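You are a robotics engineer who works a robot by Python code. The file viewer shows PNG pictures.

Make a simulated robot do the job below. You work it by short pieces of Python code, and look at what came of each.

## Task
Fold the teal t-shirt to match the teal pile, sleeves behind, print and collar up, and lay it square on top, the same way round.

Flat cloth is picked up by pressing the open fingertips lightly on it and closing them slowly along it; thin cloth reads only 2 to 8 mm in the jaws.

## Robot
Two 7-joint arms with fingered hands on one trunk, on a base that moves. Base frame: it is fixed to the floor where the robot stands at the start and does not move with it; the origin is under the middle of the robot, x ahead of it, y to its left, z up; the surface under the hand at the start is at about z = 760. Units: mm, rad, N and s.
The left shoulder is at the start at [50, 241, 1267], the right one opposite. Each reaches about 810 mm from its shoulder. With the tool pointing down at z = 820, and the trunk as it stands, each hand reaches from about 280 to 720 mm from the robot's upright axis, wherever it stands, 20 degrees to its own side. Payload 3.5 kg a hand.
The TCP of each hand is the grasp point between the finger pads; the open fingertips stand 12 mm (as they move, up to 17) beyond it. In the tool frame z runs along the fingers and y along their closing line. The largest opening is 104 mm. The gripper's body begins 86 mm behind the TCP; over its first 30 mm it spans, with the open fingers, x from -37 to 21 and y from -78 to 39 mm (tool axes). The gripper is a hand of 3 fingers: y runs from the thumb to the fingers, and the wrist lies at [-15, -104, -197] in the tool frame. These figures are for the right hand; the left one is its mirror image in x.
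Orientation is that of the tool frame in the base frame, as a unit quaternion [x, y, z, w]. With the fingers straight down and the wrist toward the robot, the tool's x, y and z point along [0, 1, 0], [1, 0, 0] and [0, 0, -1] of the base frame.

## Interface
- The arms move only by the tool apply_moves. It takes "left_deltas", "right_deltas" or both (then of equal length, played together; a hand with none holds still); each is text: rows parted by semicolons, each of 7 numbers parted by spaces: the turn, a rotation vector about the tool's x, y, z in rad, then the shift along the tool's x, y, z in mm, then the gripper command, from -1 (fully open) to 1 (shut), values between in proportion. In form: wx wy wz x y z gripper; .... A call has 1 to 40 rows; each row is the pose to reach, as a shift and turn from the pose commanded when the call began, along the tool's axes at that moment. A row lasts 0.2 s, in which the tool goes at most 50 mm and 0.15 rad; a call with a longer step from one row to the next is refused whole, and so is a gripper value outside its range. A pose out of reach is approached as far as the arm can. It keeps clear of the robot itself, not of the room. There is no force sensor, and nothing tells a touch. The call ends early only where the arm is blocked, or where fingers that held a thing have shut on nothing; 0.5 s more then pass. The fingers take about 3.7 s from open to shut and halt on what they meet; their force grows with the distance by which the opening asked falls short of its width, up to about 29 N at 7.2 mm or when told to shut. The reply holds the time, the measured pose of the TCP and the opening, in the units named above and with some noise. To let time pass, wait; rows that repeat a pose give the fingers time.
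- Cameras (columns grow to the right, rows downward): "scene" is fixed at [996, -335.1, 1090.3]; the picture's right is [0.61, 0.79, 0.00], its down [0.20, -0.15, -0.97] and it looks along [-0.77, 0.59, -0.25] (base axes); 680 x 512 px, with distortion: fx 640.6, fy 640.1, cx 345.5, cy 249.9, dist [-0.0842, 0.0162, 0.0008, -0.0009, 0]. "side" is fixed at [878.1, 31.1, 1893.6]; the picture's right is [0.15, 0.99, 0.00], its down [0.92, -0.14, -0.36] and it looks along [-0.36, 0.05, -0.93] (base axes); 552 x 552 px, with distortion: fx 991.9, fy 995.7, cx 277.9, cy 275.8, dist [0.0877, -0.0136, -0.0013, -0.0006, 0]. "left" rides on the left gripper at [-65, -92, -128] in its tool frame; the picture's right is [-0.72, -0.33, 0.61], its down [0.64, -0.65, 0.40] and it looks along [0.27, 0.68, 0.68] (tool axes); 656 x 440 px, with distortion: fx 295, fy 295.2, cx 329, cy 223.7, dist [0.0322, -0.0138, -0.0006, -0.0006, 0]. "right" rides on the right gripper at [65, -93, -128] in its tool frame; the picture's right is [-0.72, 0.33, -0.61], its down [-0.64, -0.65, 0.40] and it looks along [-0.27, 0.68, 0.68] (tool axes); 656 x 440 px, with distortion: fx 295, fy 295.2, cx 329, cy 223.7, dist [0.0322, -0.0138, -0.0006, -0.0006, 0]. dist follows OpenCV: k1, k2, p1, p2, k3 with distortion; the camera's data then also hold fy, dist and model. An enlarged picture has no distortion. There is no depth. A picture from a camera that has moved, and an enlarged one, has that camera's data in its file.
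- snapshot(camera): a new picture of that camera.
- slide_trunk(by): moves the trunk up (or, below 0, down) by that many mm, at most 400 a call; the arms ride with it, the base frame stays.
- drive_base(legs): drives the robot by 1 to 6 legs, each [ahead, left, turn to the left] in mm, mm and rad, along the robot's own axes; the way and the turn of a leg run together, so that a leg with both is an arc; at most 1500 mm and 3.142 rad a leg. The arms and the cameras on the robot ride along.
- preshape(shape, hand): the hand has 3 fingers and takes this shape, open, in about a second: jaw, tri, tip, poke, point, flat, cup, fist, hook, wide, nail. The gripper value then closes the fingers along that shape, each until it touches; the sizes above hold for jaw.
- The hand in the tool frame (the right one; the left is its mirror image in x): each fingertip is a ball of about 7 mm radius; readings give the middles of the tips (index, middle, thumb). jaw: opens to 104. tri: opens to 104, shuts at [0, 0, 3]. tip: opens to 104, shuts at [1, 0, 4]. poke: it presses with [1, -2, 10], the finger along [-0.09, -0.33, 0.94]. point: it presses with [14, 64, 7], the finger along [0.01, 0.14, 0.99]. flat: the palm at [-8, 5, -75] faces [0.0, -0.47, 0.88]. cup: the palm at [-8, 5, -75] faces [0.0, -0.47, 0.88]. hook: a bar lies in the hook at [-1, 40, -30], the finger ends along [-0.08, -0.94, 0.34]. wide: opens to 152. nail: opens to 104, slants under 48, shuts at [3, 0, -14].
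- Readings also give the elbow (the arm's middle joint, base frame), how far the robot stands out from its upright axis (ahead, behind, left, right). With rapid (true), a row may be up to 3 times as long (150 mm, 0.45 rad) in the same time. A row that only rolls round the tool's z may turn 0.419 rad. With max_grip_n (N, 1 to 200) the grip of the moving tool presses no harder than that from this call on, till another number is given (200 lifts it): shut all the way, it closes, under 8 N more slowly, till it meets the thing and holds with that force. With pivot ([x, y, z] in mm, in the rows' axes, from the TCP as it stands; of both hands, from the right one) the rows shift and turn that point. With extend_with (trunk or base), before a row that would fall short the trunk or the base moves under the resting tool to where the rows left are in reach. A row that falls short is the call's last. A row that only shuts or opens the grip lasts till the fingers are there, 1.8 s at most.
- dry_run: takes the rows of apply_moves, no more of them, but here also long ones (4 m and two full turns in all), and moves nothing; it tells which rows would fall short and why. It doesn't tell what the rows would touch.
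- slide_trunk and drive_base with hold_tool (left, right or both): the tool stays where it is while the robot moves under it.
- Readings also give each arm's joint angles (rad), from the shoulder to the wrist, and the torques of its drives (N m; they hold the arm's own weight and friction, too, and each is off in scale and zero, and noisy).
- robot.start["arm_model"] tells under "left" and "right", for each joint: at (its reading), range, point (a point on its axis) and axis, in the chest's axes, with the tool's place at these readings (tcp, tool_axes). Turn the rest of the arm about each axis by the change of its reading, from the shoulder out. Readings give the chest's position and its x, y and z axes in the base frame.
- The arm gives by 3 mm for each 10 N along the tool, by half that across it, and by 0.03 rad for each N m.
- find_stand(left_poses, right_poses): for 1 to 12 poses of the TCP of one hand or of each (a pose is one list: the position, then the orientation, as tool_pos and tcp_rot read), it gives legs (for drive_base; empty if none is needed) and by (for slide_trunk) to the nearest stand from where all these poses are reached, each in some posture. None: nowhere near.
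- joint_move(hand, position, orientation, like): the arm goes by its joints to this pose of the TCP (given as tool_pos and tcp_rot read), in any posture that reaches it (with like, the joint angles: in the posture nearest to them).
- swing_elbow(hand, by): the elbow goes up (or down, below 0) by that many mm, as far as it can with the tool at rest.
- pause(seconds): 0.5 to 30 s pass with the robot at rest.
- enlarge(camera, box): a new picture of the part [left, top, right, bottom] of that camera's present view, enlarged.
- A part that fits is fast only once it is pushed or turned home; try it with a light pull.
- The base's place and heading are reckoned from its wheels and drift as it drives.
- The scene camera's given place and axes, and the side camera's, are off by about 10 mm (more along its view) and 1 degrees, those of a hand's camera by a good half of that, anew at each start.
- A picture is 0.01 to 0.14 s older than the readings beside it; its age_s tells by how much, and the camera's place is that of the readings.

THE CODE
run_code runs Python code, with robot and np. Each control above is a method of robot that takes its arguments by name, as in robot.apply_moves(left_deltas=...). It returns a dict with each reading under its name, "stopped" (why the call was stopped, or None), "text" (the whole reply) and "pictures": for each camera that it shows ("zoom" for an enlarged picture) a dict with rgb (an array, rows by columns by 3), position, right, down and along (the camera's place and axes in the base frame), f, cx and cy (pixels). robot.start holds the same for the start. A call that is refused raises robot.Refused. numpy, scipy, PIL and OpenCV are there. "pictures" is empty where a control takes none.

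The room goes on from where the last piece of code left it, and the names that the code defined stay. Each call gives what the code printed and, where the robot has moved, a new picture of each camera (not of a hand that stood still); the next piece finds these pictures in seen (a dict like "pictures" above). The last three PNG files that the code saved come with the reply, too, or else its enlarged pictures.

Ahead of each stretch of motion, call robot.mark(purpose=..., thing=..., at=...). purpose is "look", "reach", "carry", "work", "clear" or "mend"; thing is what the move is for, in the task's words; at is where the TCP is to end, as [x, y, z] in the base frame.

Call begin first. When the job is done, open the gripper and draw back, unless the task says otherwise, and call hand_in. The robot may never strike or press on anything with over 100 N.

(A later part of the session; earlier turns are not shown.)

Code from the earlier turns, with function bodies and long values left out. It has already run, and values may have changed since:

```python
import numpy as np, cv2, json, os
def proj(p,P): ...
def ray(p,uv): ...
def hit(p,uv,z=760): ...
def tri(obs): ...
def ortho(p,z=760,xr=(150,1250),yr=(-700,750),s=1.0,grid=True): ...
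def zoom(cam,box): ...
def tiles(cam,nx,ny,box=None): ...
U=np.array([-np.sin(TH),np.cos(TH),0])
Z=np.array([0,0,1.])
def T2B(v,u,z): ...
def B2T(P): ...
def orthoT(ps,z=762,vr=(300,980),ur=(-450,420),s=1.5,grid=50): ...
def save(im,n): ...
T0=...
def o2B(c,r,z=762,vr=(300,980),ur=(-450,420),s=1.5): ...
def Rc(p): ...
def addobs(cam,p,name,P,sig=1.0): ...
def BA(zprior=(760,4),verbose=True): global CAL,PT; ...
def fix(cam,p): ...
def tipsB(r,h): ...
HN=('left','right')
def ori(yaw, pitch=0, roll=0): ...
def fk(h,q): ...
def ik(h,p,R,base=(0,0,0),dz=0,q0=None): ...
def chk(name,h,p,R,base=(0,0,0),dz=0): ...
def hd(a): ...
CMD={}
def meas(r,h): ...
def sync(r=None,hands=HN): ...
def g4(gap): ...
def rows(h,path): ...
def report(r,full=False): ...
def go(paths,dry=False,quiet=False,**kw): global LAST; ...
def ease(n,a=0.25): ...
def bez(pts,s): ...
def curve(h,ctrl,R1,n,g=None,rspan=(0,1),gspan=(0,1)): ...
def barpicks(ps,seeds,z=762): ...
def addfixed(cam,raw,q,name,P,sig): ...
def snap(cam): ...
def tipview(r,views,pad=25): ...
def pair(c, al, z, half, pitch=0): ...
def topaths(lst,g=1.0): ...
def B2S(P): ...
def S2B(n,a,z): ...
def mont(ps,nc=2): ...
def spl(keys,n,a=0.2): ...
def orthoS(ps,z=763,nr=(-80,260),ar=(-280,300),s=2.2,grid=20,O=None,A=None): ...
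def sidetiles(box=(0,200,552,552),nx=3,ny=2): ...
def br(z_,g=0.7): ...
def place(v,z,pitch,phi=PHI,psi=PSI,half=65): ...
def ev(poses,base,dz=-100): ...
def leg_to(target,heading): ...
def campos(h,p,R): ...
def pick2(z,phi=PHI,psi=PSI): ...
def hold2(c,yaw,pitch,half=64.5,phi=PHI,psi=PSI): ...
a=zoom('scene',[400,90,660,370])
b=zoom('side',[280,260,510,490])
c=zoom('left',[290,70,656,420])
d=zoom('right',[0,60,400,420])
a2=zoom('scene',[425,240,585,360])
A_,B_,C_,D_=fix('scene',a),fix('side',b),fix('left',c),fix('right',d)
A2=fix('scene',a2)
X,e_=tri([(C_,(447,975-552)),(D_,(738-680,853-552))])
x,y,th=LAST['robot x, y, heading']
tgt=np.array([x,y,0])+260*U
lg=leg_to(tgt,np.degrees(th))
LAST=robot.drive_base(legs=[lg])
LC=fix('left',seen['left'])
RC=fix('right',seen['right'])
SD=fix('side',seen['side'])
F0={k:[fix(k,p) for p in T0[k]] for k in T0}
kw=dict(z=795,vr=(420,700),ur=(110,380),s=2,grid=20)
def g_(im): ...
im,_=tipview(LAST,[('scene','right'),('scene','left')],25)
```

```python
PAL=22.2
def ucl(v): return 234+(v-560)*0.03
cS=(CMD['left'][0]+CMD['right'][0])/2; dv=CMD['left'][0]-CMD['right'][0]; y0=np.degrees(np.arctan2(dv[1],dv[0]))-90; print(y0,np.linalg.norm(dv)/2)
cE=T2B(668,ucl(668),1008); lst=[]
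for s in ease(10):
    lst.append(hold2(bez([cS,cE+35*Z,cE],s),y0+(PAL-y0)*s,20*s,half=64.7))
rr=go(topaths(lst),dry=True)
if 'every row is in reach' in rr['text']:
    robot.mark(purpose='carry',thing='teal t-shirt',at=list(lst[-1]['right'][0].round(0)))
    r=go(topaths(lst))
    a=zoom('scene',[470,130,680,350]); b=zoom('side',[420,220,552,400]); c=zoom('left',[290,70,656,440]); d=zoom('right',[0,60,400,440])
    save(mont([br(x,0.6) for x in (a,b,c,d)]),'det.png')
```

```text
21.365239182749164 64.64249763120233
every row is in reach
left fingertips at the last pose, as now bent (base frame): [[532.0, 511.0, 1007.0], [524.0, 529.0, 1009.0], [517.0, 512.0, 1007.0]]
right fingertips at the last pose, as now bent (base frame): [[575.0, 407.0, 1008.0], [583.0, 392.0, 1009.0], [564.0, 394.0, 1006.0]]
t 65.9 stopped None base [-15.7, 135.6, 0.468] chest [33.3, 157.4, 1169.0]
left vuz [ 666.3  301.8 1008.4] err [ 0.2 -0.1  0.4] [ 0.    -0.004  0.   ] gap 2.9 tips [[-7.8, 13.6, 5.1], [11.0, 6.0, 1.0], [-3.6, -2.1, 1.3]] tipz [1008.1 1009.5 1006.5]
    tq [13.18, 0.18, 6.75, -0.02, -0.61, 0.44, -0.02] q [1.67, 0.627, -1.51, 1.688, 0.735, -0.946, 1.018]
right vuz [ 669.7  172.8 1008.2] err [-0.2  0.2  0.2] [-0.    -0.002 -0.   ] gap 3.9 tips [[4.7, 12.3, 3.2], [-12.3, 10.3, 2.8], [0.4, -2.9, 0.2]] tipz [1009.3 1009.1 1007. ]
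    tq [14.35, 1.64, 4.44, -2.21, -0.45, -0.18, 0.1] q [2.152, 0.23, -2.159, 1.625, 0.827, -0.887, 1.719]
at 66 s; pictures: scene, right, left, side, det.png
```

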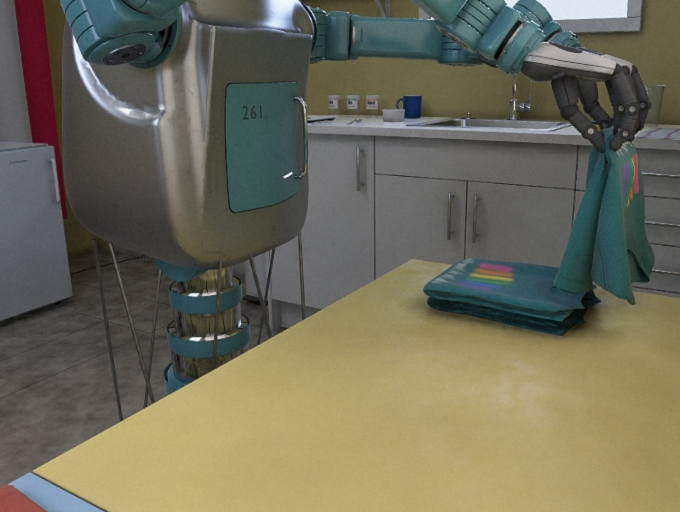

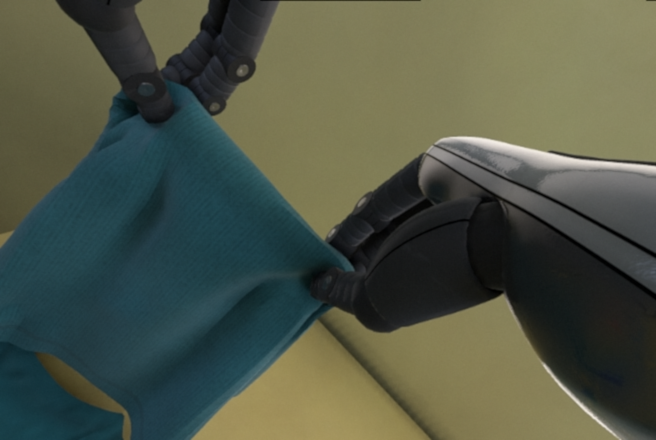

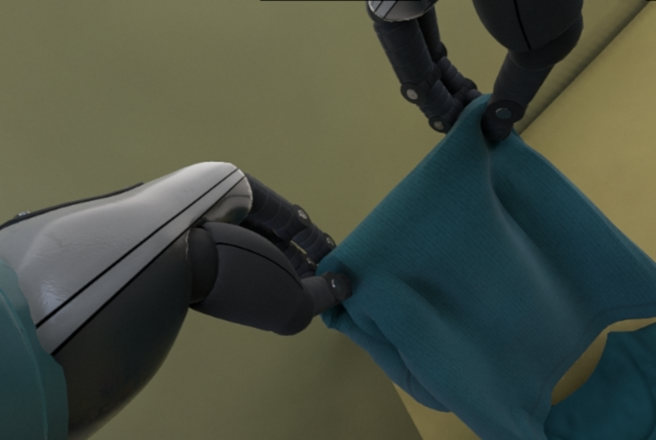

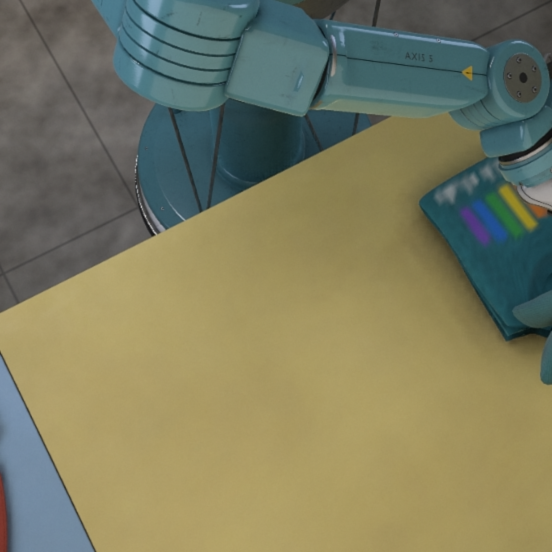

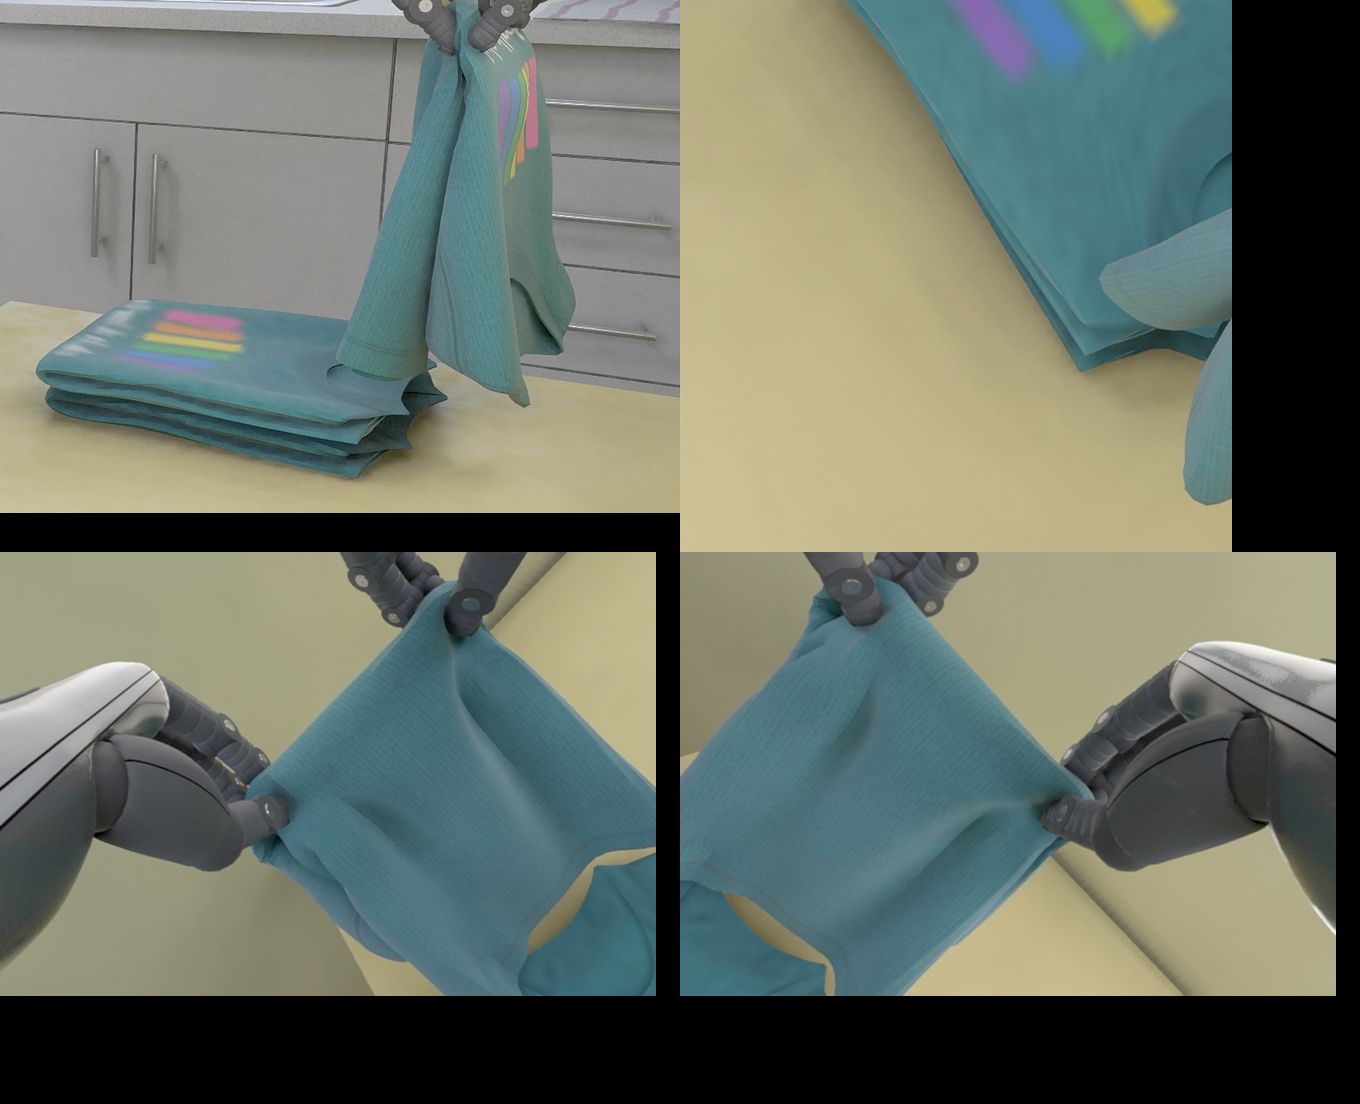

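```python
keys=[(668,1008,20),(664,991,20),(645,980,21),(600,968,24),(555,945,27),(515,910,30),(486,868,32),(471,838,33),(466,824,33)]
lst=[hold2(T2B(v_,ucl(v_),z_),PAL,p_,half=64.7) for v_,z_,p_ in spl(keys,22)]
rr=go(topaths(lst),dry=True)
if 'every row is in reach' in rr['text']:
    robot.mark(purpose='carry',thing='teal t-shirt',at=list(lst[-1]['right'][0].round(0)))
    r=go(topaths(lst))
    a=zoom('scene',[410,200,640,360]); b=zoom('side',[400,150,552,370]); c=zoom('left',[250,0,656,400]); d=zoom('right',[0,0,400,400])
    save(mont([br(x,0.6) for x in (a,b,c,d)]),'det.png')
```

```text
every row is in reach
left fingertips at the last pose, as now bent (base frame): [[346.0, 434.0, 826.0], [335.0, 451.0, 826.0], [331.0, 436.0, 822.0]]
right fingertips at the last pose, as now bent (base frame): [[387.0, 331.0, 827.0], [395.0, 315.0, 827.0], [379.0, 318.0, 822.0]]
t 72.0 stopped None base [-15.7, 135.6, 0.468] chest [33.4, 157.4, 1168.2]
left vuz [464.  295.3 825. ] err [-0.1 -0.5  1. ] [ 0.003 -0.004 -0.001] gap 1.9 tips [[-7.8, 13.6, 5.1], [11.0, 6.0, 1.0], [-3.6, -2.1, 1.3]] tipz [827.5 827.9 822.6]
    tq [6.2, 2.25, 3.78, 2.88, -0.31, -0.12, -0.05] q [1.016, 0.853, -1.749, 2.251, -0.522, -1.213, 1.613]
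right vuz [467.9 166.9 824.4] err [-0.   0.4  0.4] [ 0.     0.004 -0.001] gap 4.1 tips [[4.9, 12.0, 4.5], [-12.3, 10.3, 2.8], [0.4, -2.9, 0.2]] tipz [826.7 828.2 822.7]
    tq [9.2, -1.07, 3.02, 2.15, -0.33, -0.36, 0.13] q [1.349, 0.234, -2.112, 2.07, -0.195, -1.777, 1.948]
at 72 s; pictures: scene, right, left, side, det.png
```

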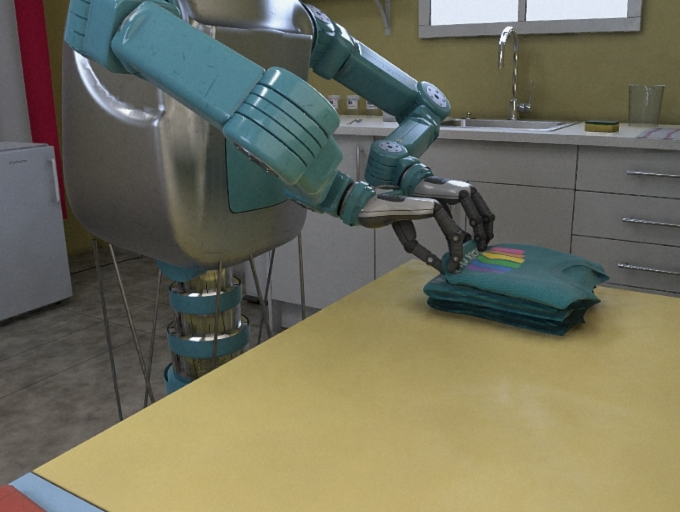

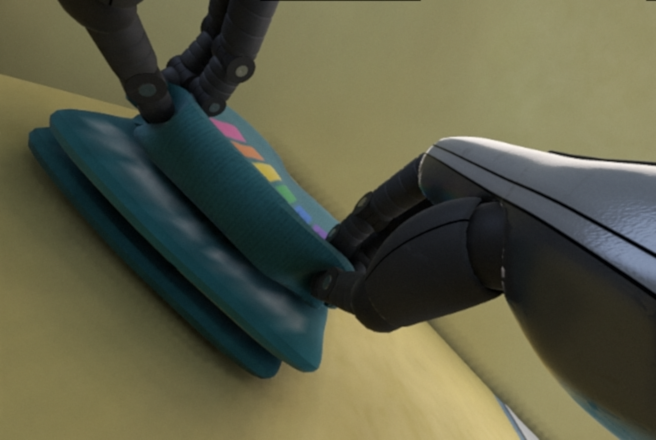

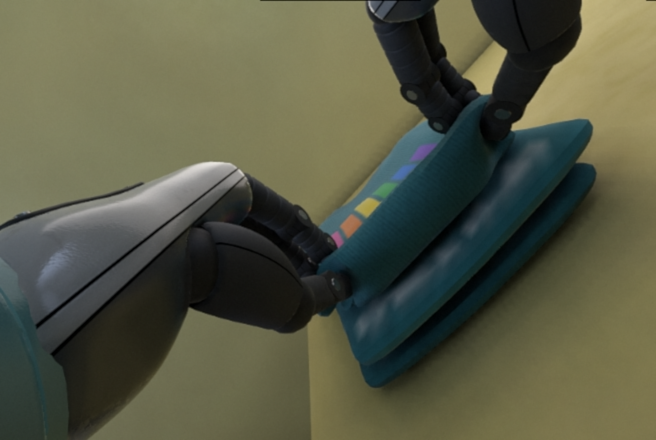

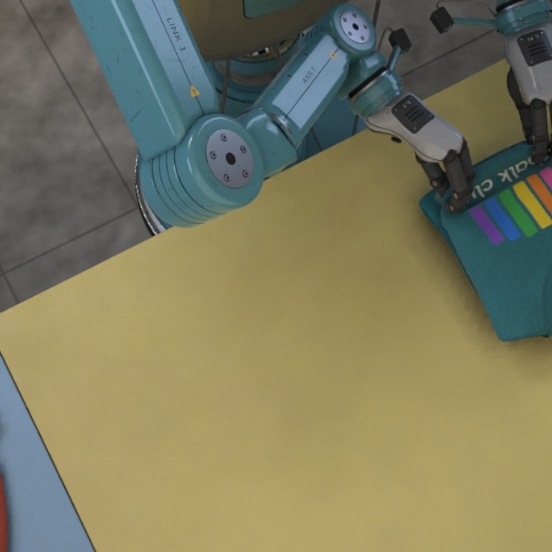

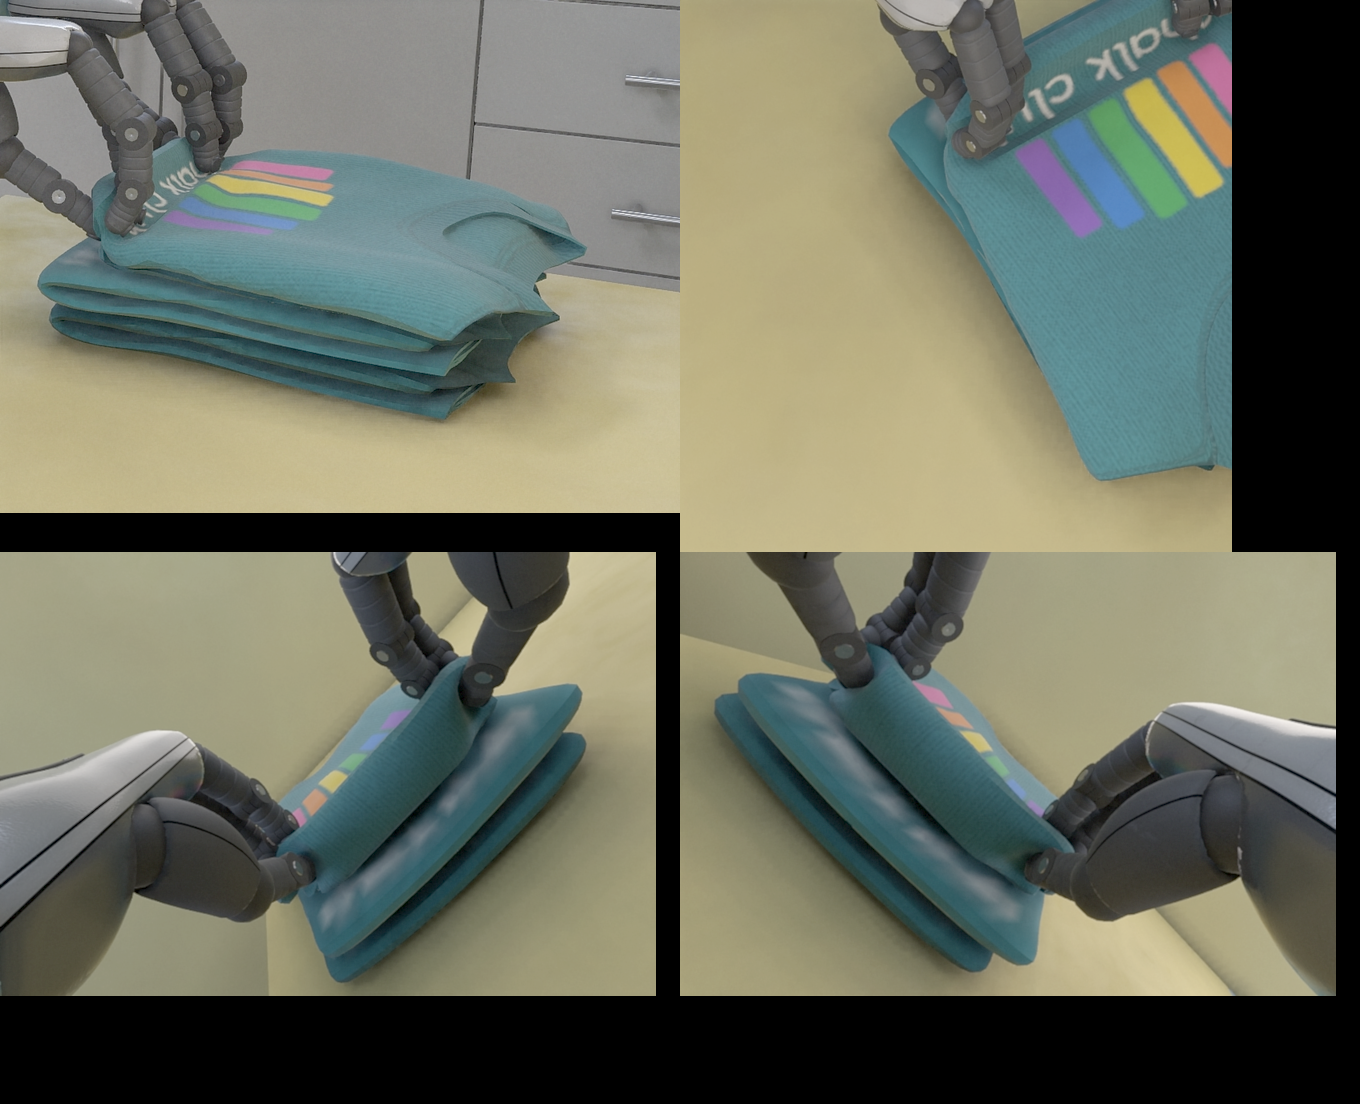

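```python
A_,B_,C_,D_=fix('scene',a),fix('side',b),fix('left',c),fix('right',d)
for nme,(p,q) in dict(yelTop=((334,199),(1210-680,191)),greenTop=((320,213),(1172-680,213)),blueTop=((299,227),(1131-680,222)),purpTop=((268,234),(1090-680,233)),purpBot=((163,222),(1027-680,148)),shR=((451,340),(1100-680,479))).items():
    X,e_=tri([(A_,p),(B_,q)]); print(nme,B2T(X).round(1),e_)
for z_ in (795,800,805): print(z_,'colR',B2T(hit(A_,(559,318),z_)).round(),'colL',B2T(hit(A_,(586,250),z_)).round())
kw=dict(vr=(420,700),ur=(110,380),s=2,grid=20)
save(g_(np.hstack([orthoT(sidetiles((390,120,552,370),1,2),z=812,**kw),orthoT(F0['side'],z=795,**kw)])),'pile.png')
e=zoom('scene',[415,235,520,335]); f=zoom('scene',[520,245,625,345]); save(mont([br(e,0.6),br(f,0.6)]),'det.png')
```

```text
yelTop [562.9 238.7 826.5] [array([-2.8, -0.6]), array([2.1, 2.2])]
greenTop [562.8 217.6 824.6] [array([-2. , -0.4]), array([1.5, 1.5])]
blueTop [557.3 199.8 821.6] [array([-3.6, -0.7]), array([2.7, 2.7])]
purpTop [550.8 179.2 822.2] [array([0.7, 0.2]), array([-0.5, -0.5])]
purpBot [498.9 178.  820.6] [array([1.7, 0.4]), array([-1.3, -1.2])]
shR [650.8 122.5 805.4] [array([0.8, 0.2]), array([-0.4, -0.5])]
795 colR [680. 204. 795.] colL [672. 316. 795.]
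800 colR [682. 189. 800.] colL [675. 300. 800.]
805 colR [685. 175. 805.] colL [677. 283. 805.]
at 72 s; pictures: pile.png, det.png
```

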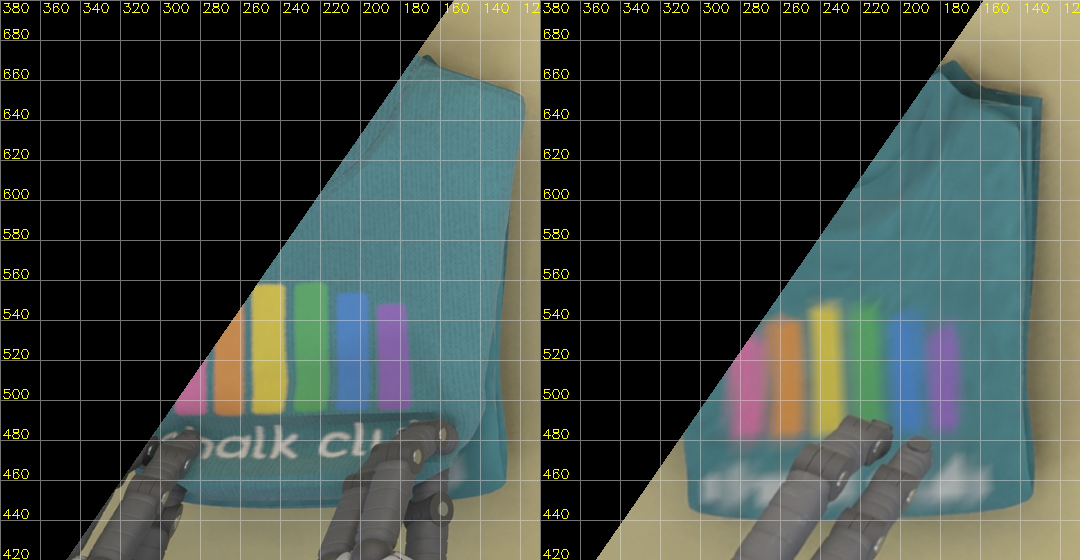

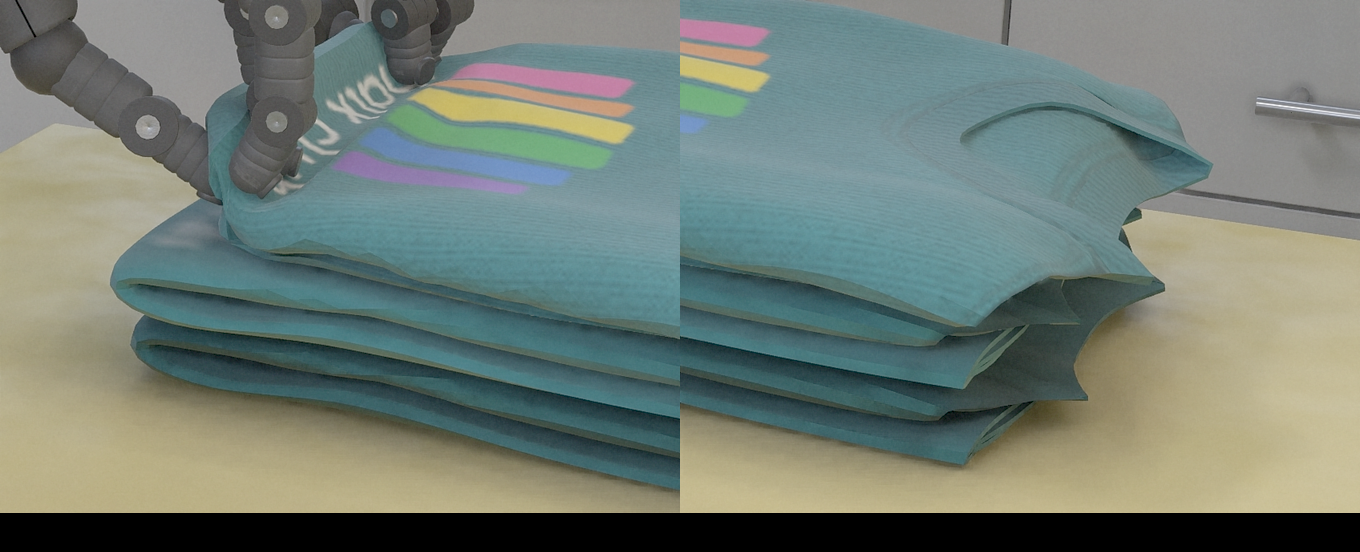

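```python
lst=[hold2(T2B(v_,ucl(v_),z_),PAL,33,half=64.7) for v_,z_ in [(464,824),(461,823),(457.5,822.5),(454.5,822),(453,822)]]
robot.mark(purpose='carry',thing='teal t-shirt',at=list(lst[-1]['right'][0].round(0)))
rr=go(topaths(lst),dry=True)
keys=[(451,822,10,33,64.7),(449,822.5,16,33,64.7),(447,823,22,33,64.7),(445,824,28,33,64.7),(442,826,34,33,64.7),(439,831,40,32,64.7),(435,840,46,30,65),(431,853,52,27,66),(427,870,58,23,69),(424,889,64,19,73),(422,908,70,15,78),(420,925,76,12,83),(420,938,82,9,87),(420,946,88,7,90),(420,950,94,6,91)]
l2=[hold2(T2B(v_,ucl(v_),z_),PAL,p_,half=hf) for v_,z_,g_1,p_,hf in keys]
p2={h:[(q[h][0],q[h][1],g4(k[2])) for q,k in zip(l2,keys)] for h in HN}
r2=go(p2,dry=True)
if 'every row is in reach' in rr['text'] and 'every row is in reach' in r2['text']:
    r=go(topaths(lst))
    robot.mark(purpose='clear',thing='teal t-shirt',at=list(l2[-1]['right'][0].round(0)))
    r=go(p2)
    a=zoom('scene',[410,215,630,355]); b=zoom('side',[400,130,552,370])
    save(mont([br(x,0.6) for x in (a,b)]),'det.png')
```

```text
every row is in reach
left fingertips at the last pose, as now bent (base frame): [[334.0, 430.0, 824.0], [323.0, 446.0, 824.0], [319.0, 431.0, 820.0]]
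right fingertips at the last pose, as now bent (base frame): [[376.0, 326.0, 824.0], [383.0, 311.0, 825.0], [367.0, 313.0, 820.0]]
left hand would fall short: row 10, 11, 12, 13, 14, 15 (row 10: joint 4 at its end (1 is at the shoulder); short by 18.0 mm and 0.052 rad; the last pose is in reach with the trunk moved by 50.0 mm; with extend_with the robot looks for a place from which the rows are in reach)
right hand would fall short: row 8, 9, 10, 11, 12, 13, 14, 15 (row 8: the arm would meet the robot's body; short by 8.0 mm and 0.035 rad; another posture of the arm reaches the last pose; with extend_with the robot looks for a place from which the rows are in reach)
left fingertips at the last pose, as now bent (base frame): [[293.0, 441.0, 947.0], [283.0, 458.0, 948.0], [277.0, 443.0, 949.0]]
right fingertips at the last pose, as now bent (base frame): [[355.0, 289.0, 947.0], [363.0, 274.0, 948.0], [345.0, 276.0, 949.0]]
at 72 s; pictures: scene, side
```

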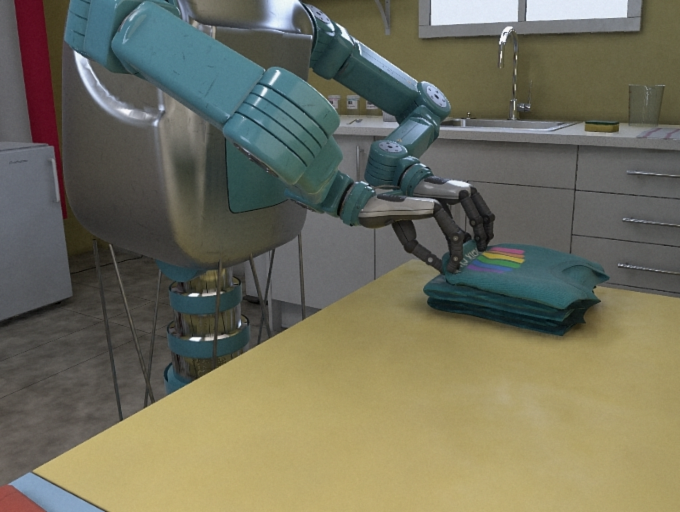

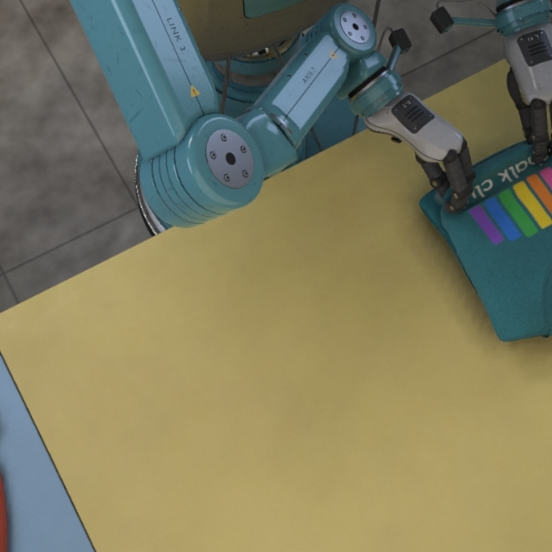

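```python
keys=[(451,822,10,33,64.7),(449,822.5,16,33,64.7),(447,823,22,33,64.7),(445,824,28,32.5,64.7),(443,826,34,32,64.7),(441,830,40,31,64.7),(439,836,46,29.5,65),(438,843,52,28,65),(437,849,58,26.5,65),(437,852,63,26,65)]
l2=[hold2(T2B(v_,ucl(v_),z_),PAL,p_,half=hf) for v_,z_,g_1,p_,hf in keys]
p2={h:[(q[h][0],q[h][1],g4(k[2])) for q,k in zip(l2,keys)] for h in HN}
r2=go(p2,dry=True)
if 'every row is in reach' in r2['text']:
    robot.mark(purpose='carry',thing='teal t-shirt',at=list(lst[-1]['right'][0].round(0)))
    r=go(topaths(lst))
    robot.mark(purpose='clear',thing='teal t-shirt',at=list((l2[-1]['right'][0]+100*Z).round(0)))
    r=go(p2)
    a=zoom('scene',[410,215,630,355]); b=zoom('side',[400,130,552,370]); c=zoom('left',[250,60,656,440]); d=zoom('right',[0,60,400,440])
    save(mont([br(x,0.6) for x in (a,b,c,d)]),'det.png')
```

```text
every row is in reach
left fingertips at the last pose, as now bent (base frame): [[319.0, 424.0, 853.0], [309.0, 440.0, 853.0], [303.0, 425.0, 850.0]]
right fingertips at the last pose, as now bent (base frame): [[361.0, 320.0, 853.0], [369.0, 304.0, 854.0], [352.0, 307.0, 850.0]]
t 73.5 stopped None base [-15.7, 135.6, 0.468] chest [33.5, 157.4, 1168.3]
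left vuz [451.3 295.3 823.6] err [ 0.2 -0.2  1.6] [ 0.    -0.001 -0.002] gap 1.7 tips [[-7.8, 13.6, 5.1], [11.4, 5.8, 1.4], [-3.6, -2.1, 1.3]] tipz [826.1 826.1 821.2]
    tq [5.26, 1.51, 2.85, 2.9, -0.24, 0.03, -0.02] q [1.005, 0.86, -1.782, 2.278, -0.562, -1.246, 1.628]
right vuz [454.6 166.9 822.8] err [-0.3  0.7  0.8] [-0.     0.002 -0.002] gap 4.1 tips [[4.9, 12.0, 4.5], [-12.3, 10.3, 2.8], [0.4, -2.9, 0.2]] tipz [825.1 826.6 821.1]
    tq [8.16, -0.37, 2.76, 2.41, -0.34, -0.14, 0.1] q [1.304, 0.232, -2.1, 2.087, -0.232, -1.813, 1.916]
t 76.0 stopped None base [-15.7, 135.6, 0.468] chest [33.4, 157.6, 1168.6]
left vuz [435.  295.1 852.2] err [-0.1 -0.2  0.2] [-0.     0.003  0.002] gap 61.9 tips [[-6.3, 37.7, 4.3], [10.5, 37.9, 3.9], [0.5, -39.3, 2.9]] tipz [864.3 865.3 832.7]
    tq [6.96, 1.36, 4.51, 3.46, -0.99, 0.01, 0.01] q [1.079, 0.899, -1.726, 2.426, -0.302, -1.306, 1.511]
right vuz [438.7 166.  852.1] err [-0.2  0.6  0.1] [-0.005  0.001 -0.001] gap 62.1 tips [[5.3, 39.3, 3.6], [-11.5, 38.6, 4.6], [0.7, -38.0, 3.5]] tipz [865.7 865.  832.5]
    tq [9.82, -1.14, 3.9, 2.52, -0.67, -0.35, 0.11] q [1.344, 0.265, -1.986, 2.224, -0.068, -1.838, 1.857]
at 76 s; pictures: scene, right, left, side, det.png
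```

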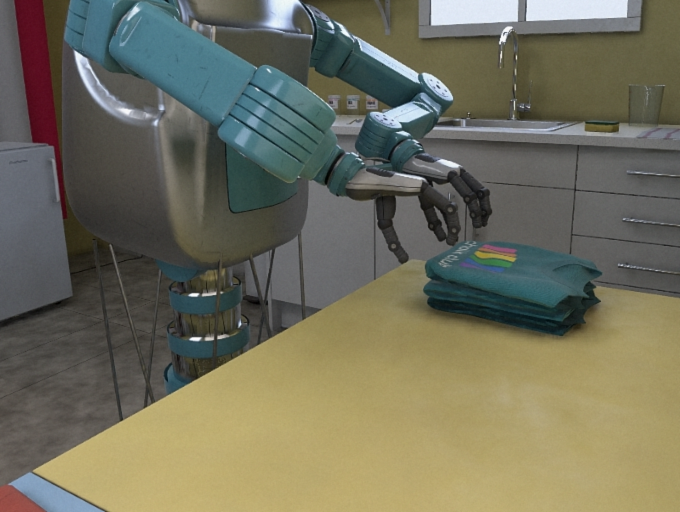

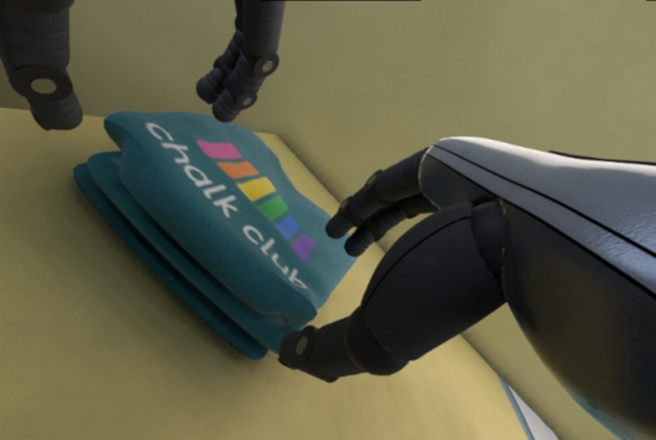

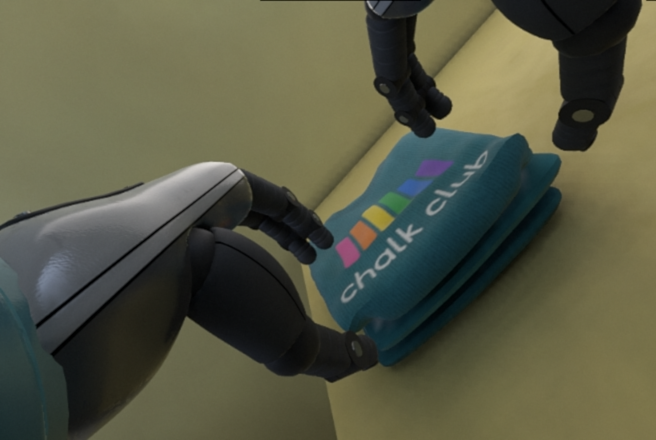

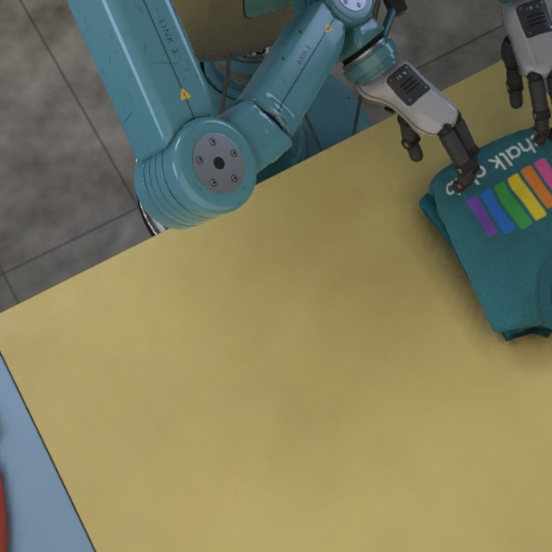

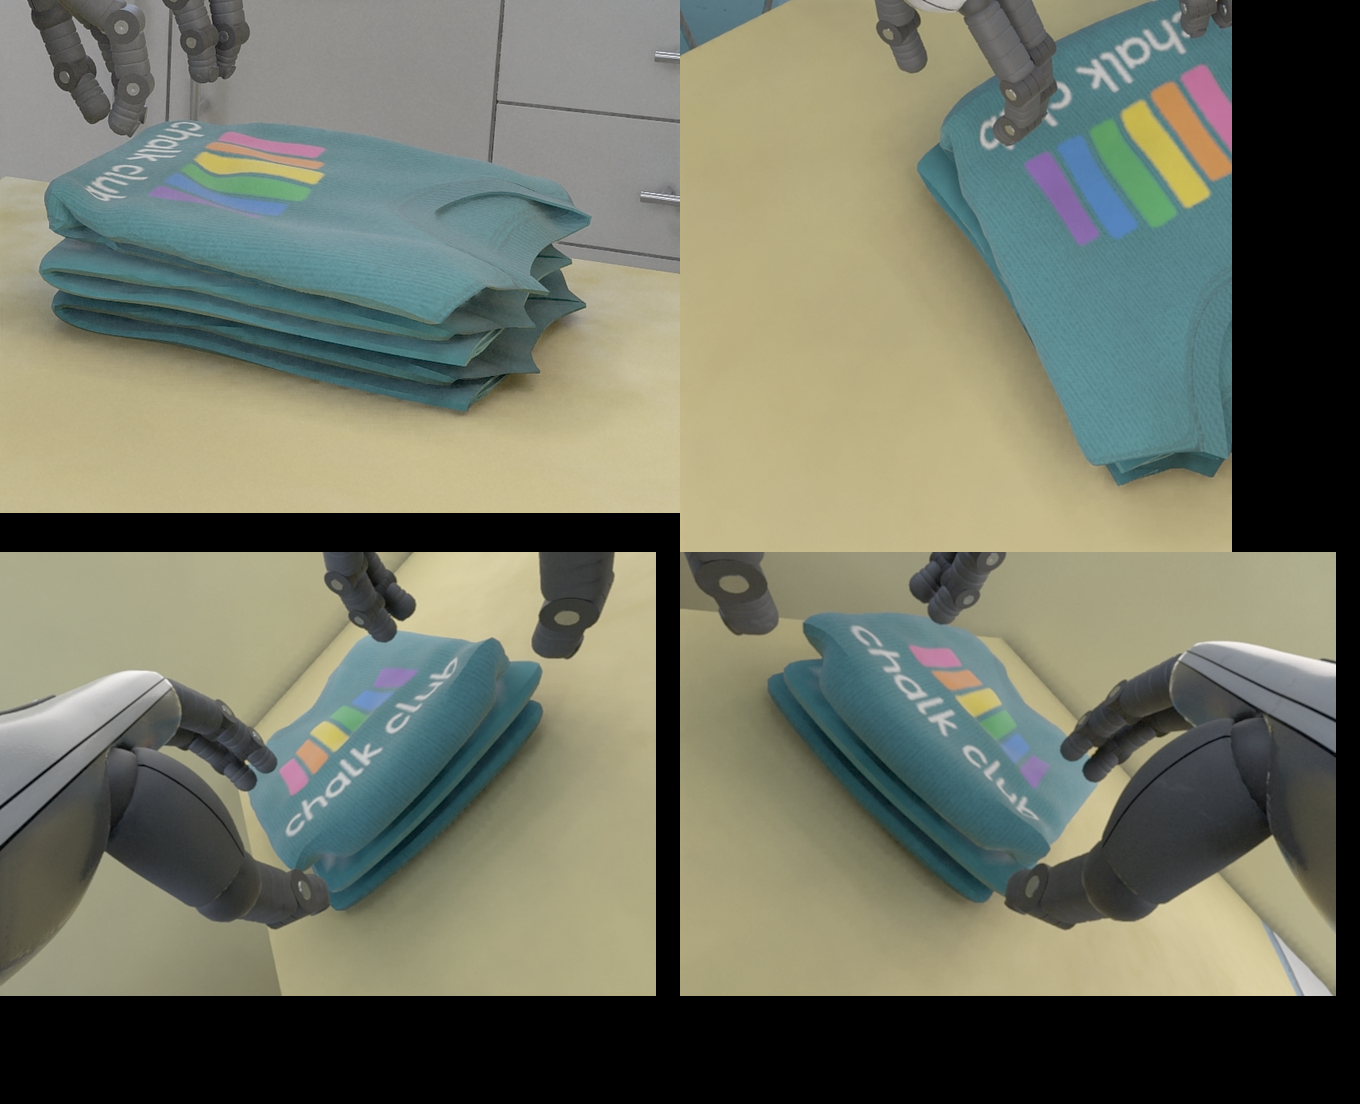

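```python
robot.mark(purpose='clear',thing='teal t-shirt',at=list((CMD['right'][0]+130*Z).round(0)))
LAST=robot.slide_trunk(by=130); sync(); report(LAST)
TL=[fix('left',p) for p in tiles('left',2,2,[300,100,656,440])]; TR=[fix('right',p) for p in tiles('right',2,2,[0,100,360,440])]
kw=dict(vr=(400,700),ur=(100,370),s=2,grid=20)
save(g_(np.hstack([orthoT(TL,z=815,**kw),orthoT(TR,z=815,**kw),orthoT(sidetiles((390,100,552,370),1,2),z=815,**kw)])),'pile.png')
e=zoom('scene',[415,235,520,335]); f=zoom('scene',[515,245,620,345]); save(mont([br(e,0.6),br(f,0.6)]),'det.png')
```

```text
t 78.2 stopped None base [-15.7, 135.6, 0.468] chest [3.9, 142.7, 1297.3]
left vuz [435.3 295.4 981.4] err [0. 0. 0.] [0. 0. 0.] gap 62.2 tips [[-6.3, 37.7, 4.3], [10.5, 37.9, 3.9], [0.0, -41.2, 2.8]] tipz [993.5 994.5 961.2]
    tq [6.27, 2.31, 4.06, 4.6, -0.71, 0.42, 0.02] q [0.335, 0.749, -0.909, 2.33, -0.18, -1.1, 0.951]
right vuz [439.3 165.5 981.7] err [0. 0. 0.] [0. 0. 0.] gap 62.4 tips [[5.3, 39.3, 3.6], [-11.5, 38.6, 4.6], [0.7, -38.0, 3.5]] tipz [995.2 994.5 962.2]
    tq [7.32, -2.03, 1.86, 4.78, -0.52, 0.26, 0.15] q [0.473, 0.295, -1.183, 2.147, -0.471, -1.499, 1.031]
at 78 s; pictures: scene, right, left, side, pile.png, det.png
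```

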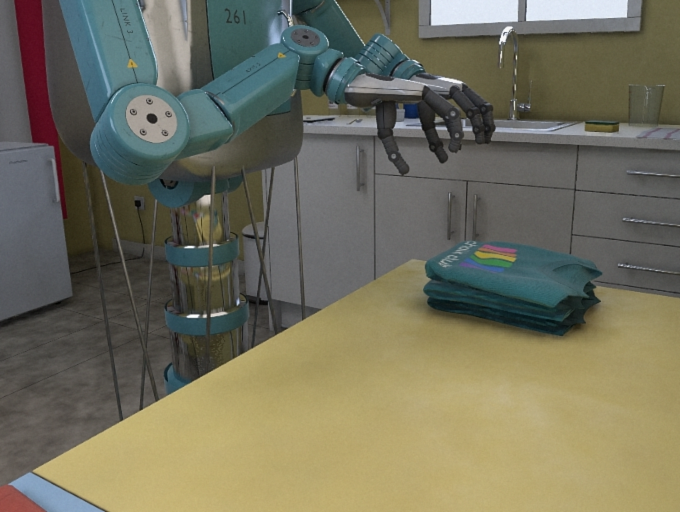

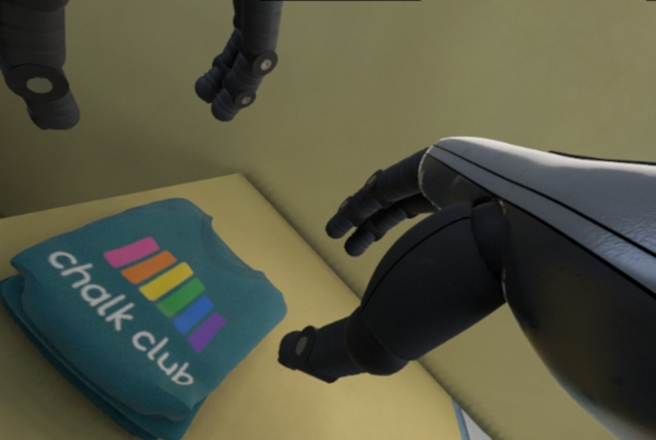

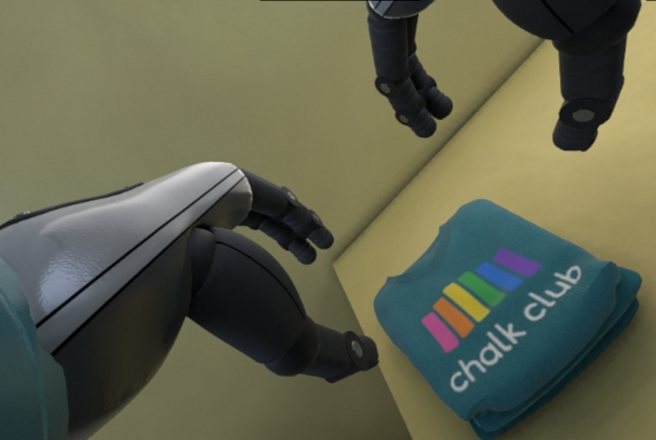

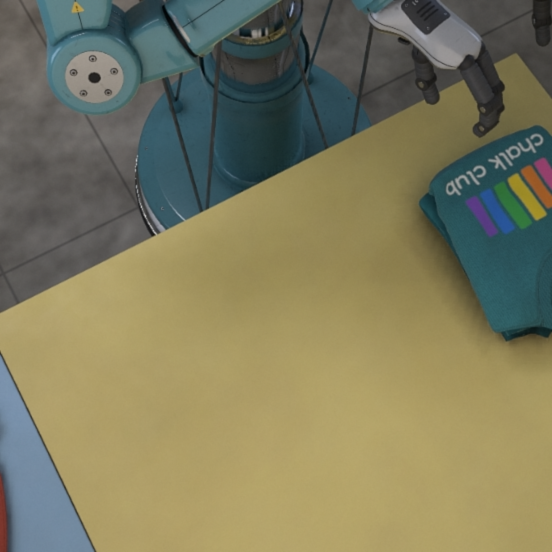

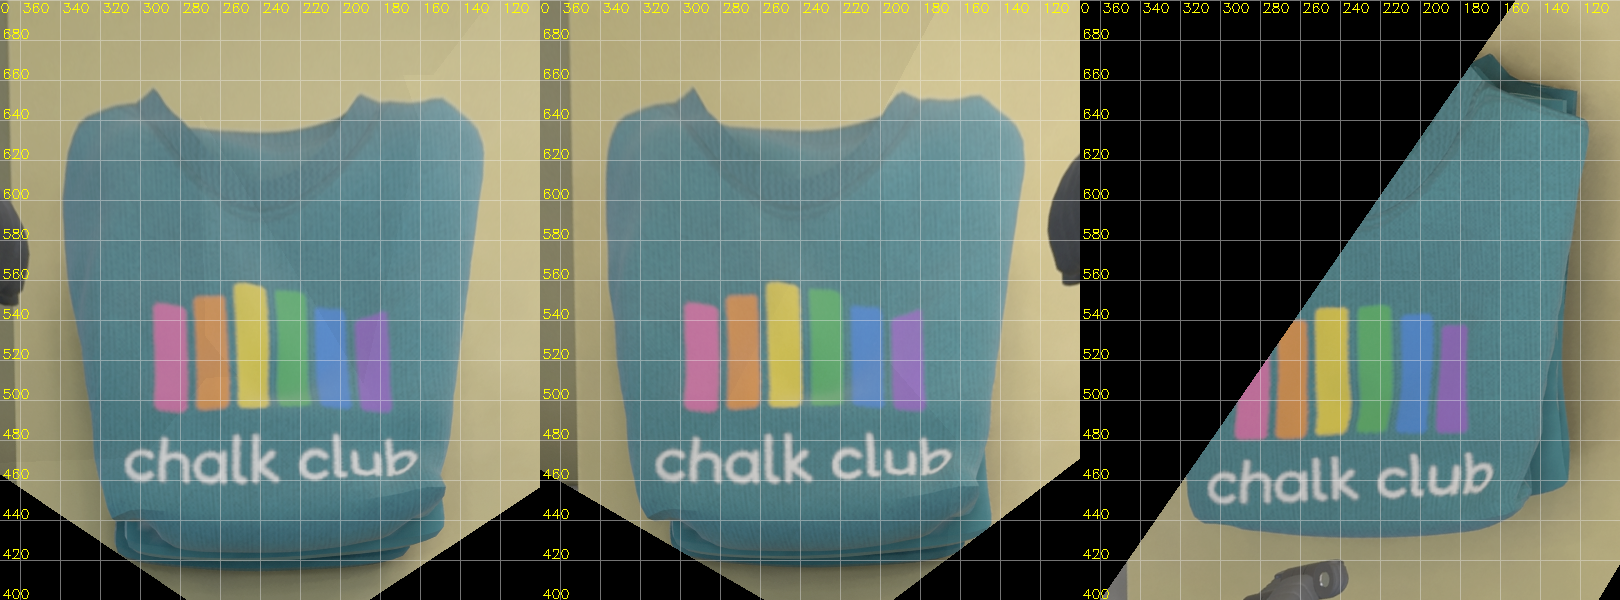

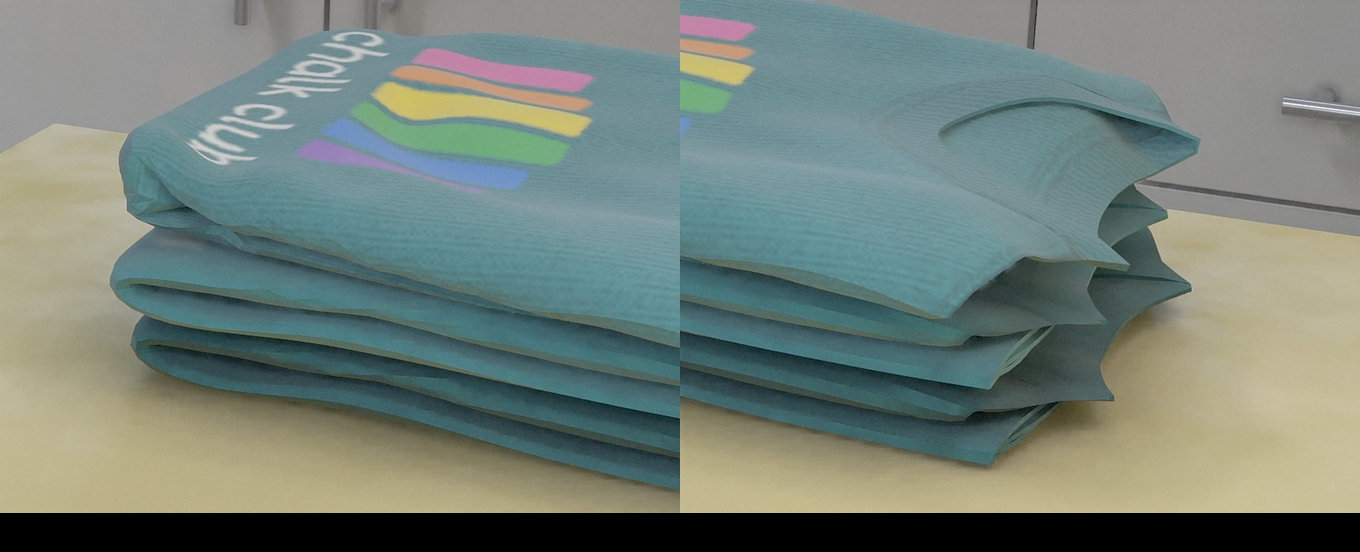

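```python
E_,F_=fix('scene',e),fix('scene',f)
sb=zoom('side',[410,120,552,350]); SB=fix('side',sb)
sc=zoom('scene',[440,235,610,340]); SCz=fix('scene',sc)
lz=zoom('left',[360,185,656,440]); rz=zoom('right',[0,185,300,440]); LZ,RZ=fix('left',lz),fix('right',rz)
save(mont([br(x,0.6) for x in (sc,sb,lz,rz)]),'det.png')
```

```text
at 78 s; pictures: det.png
```

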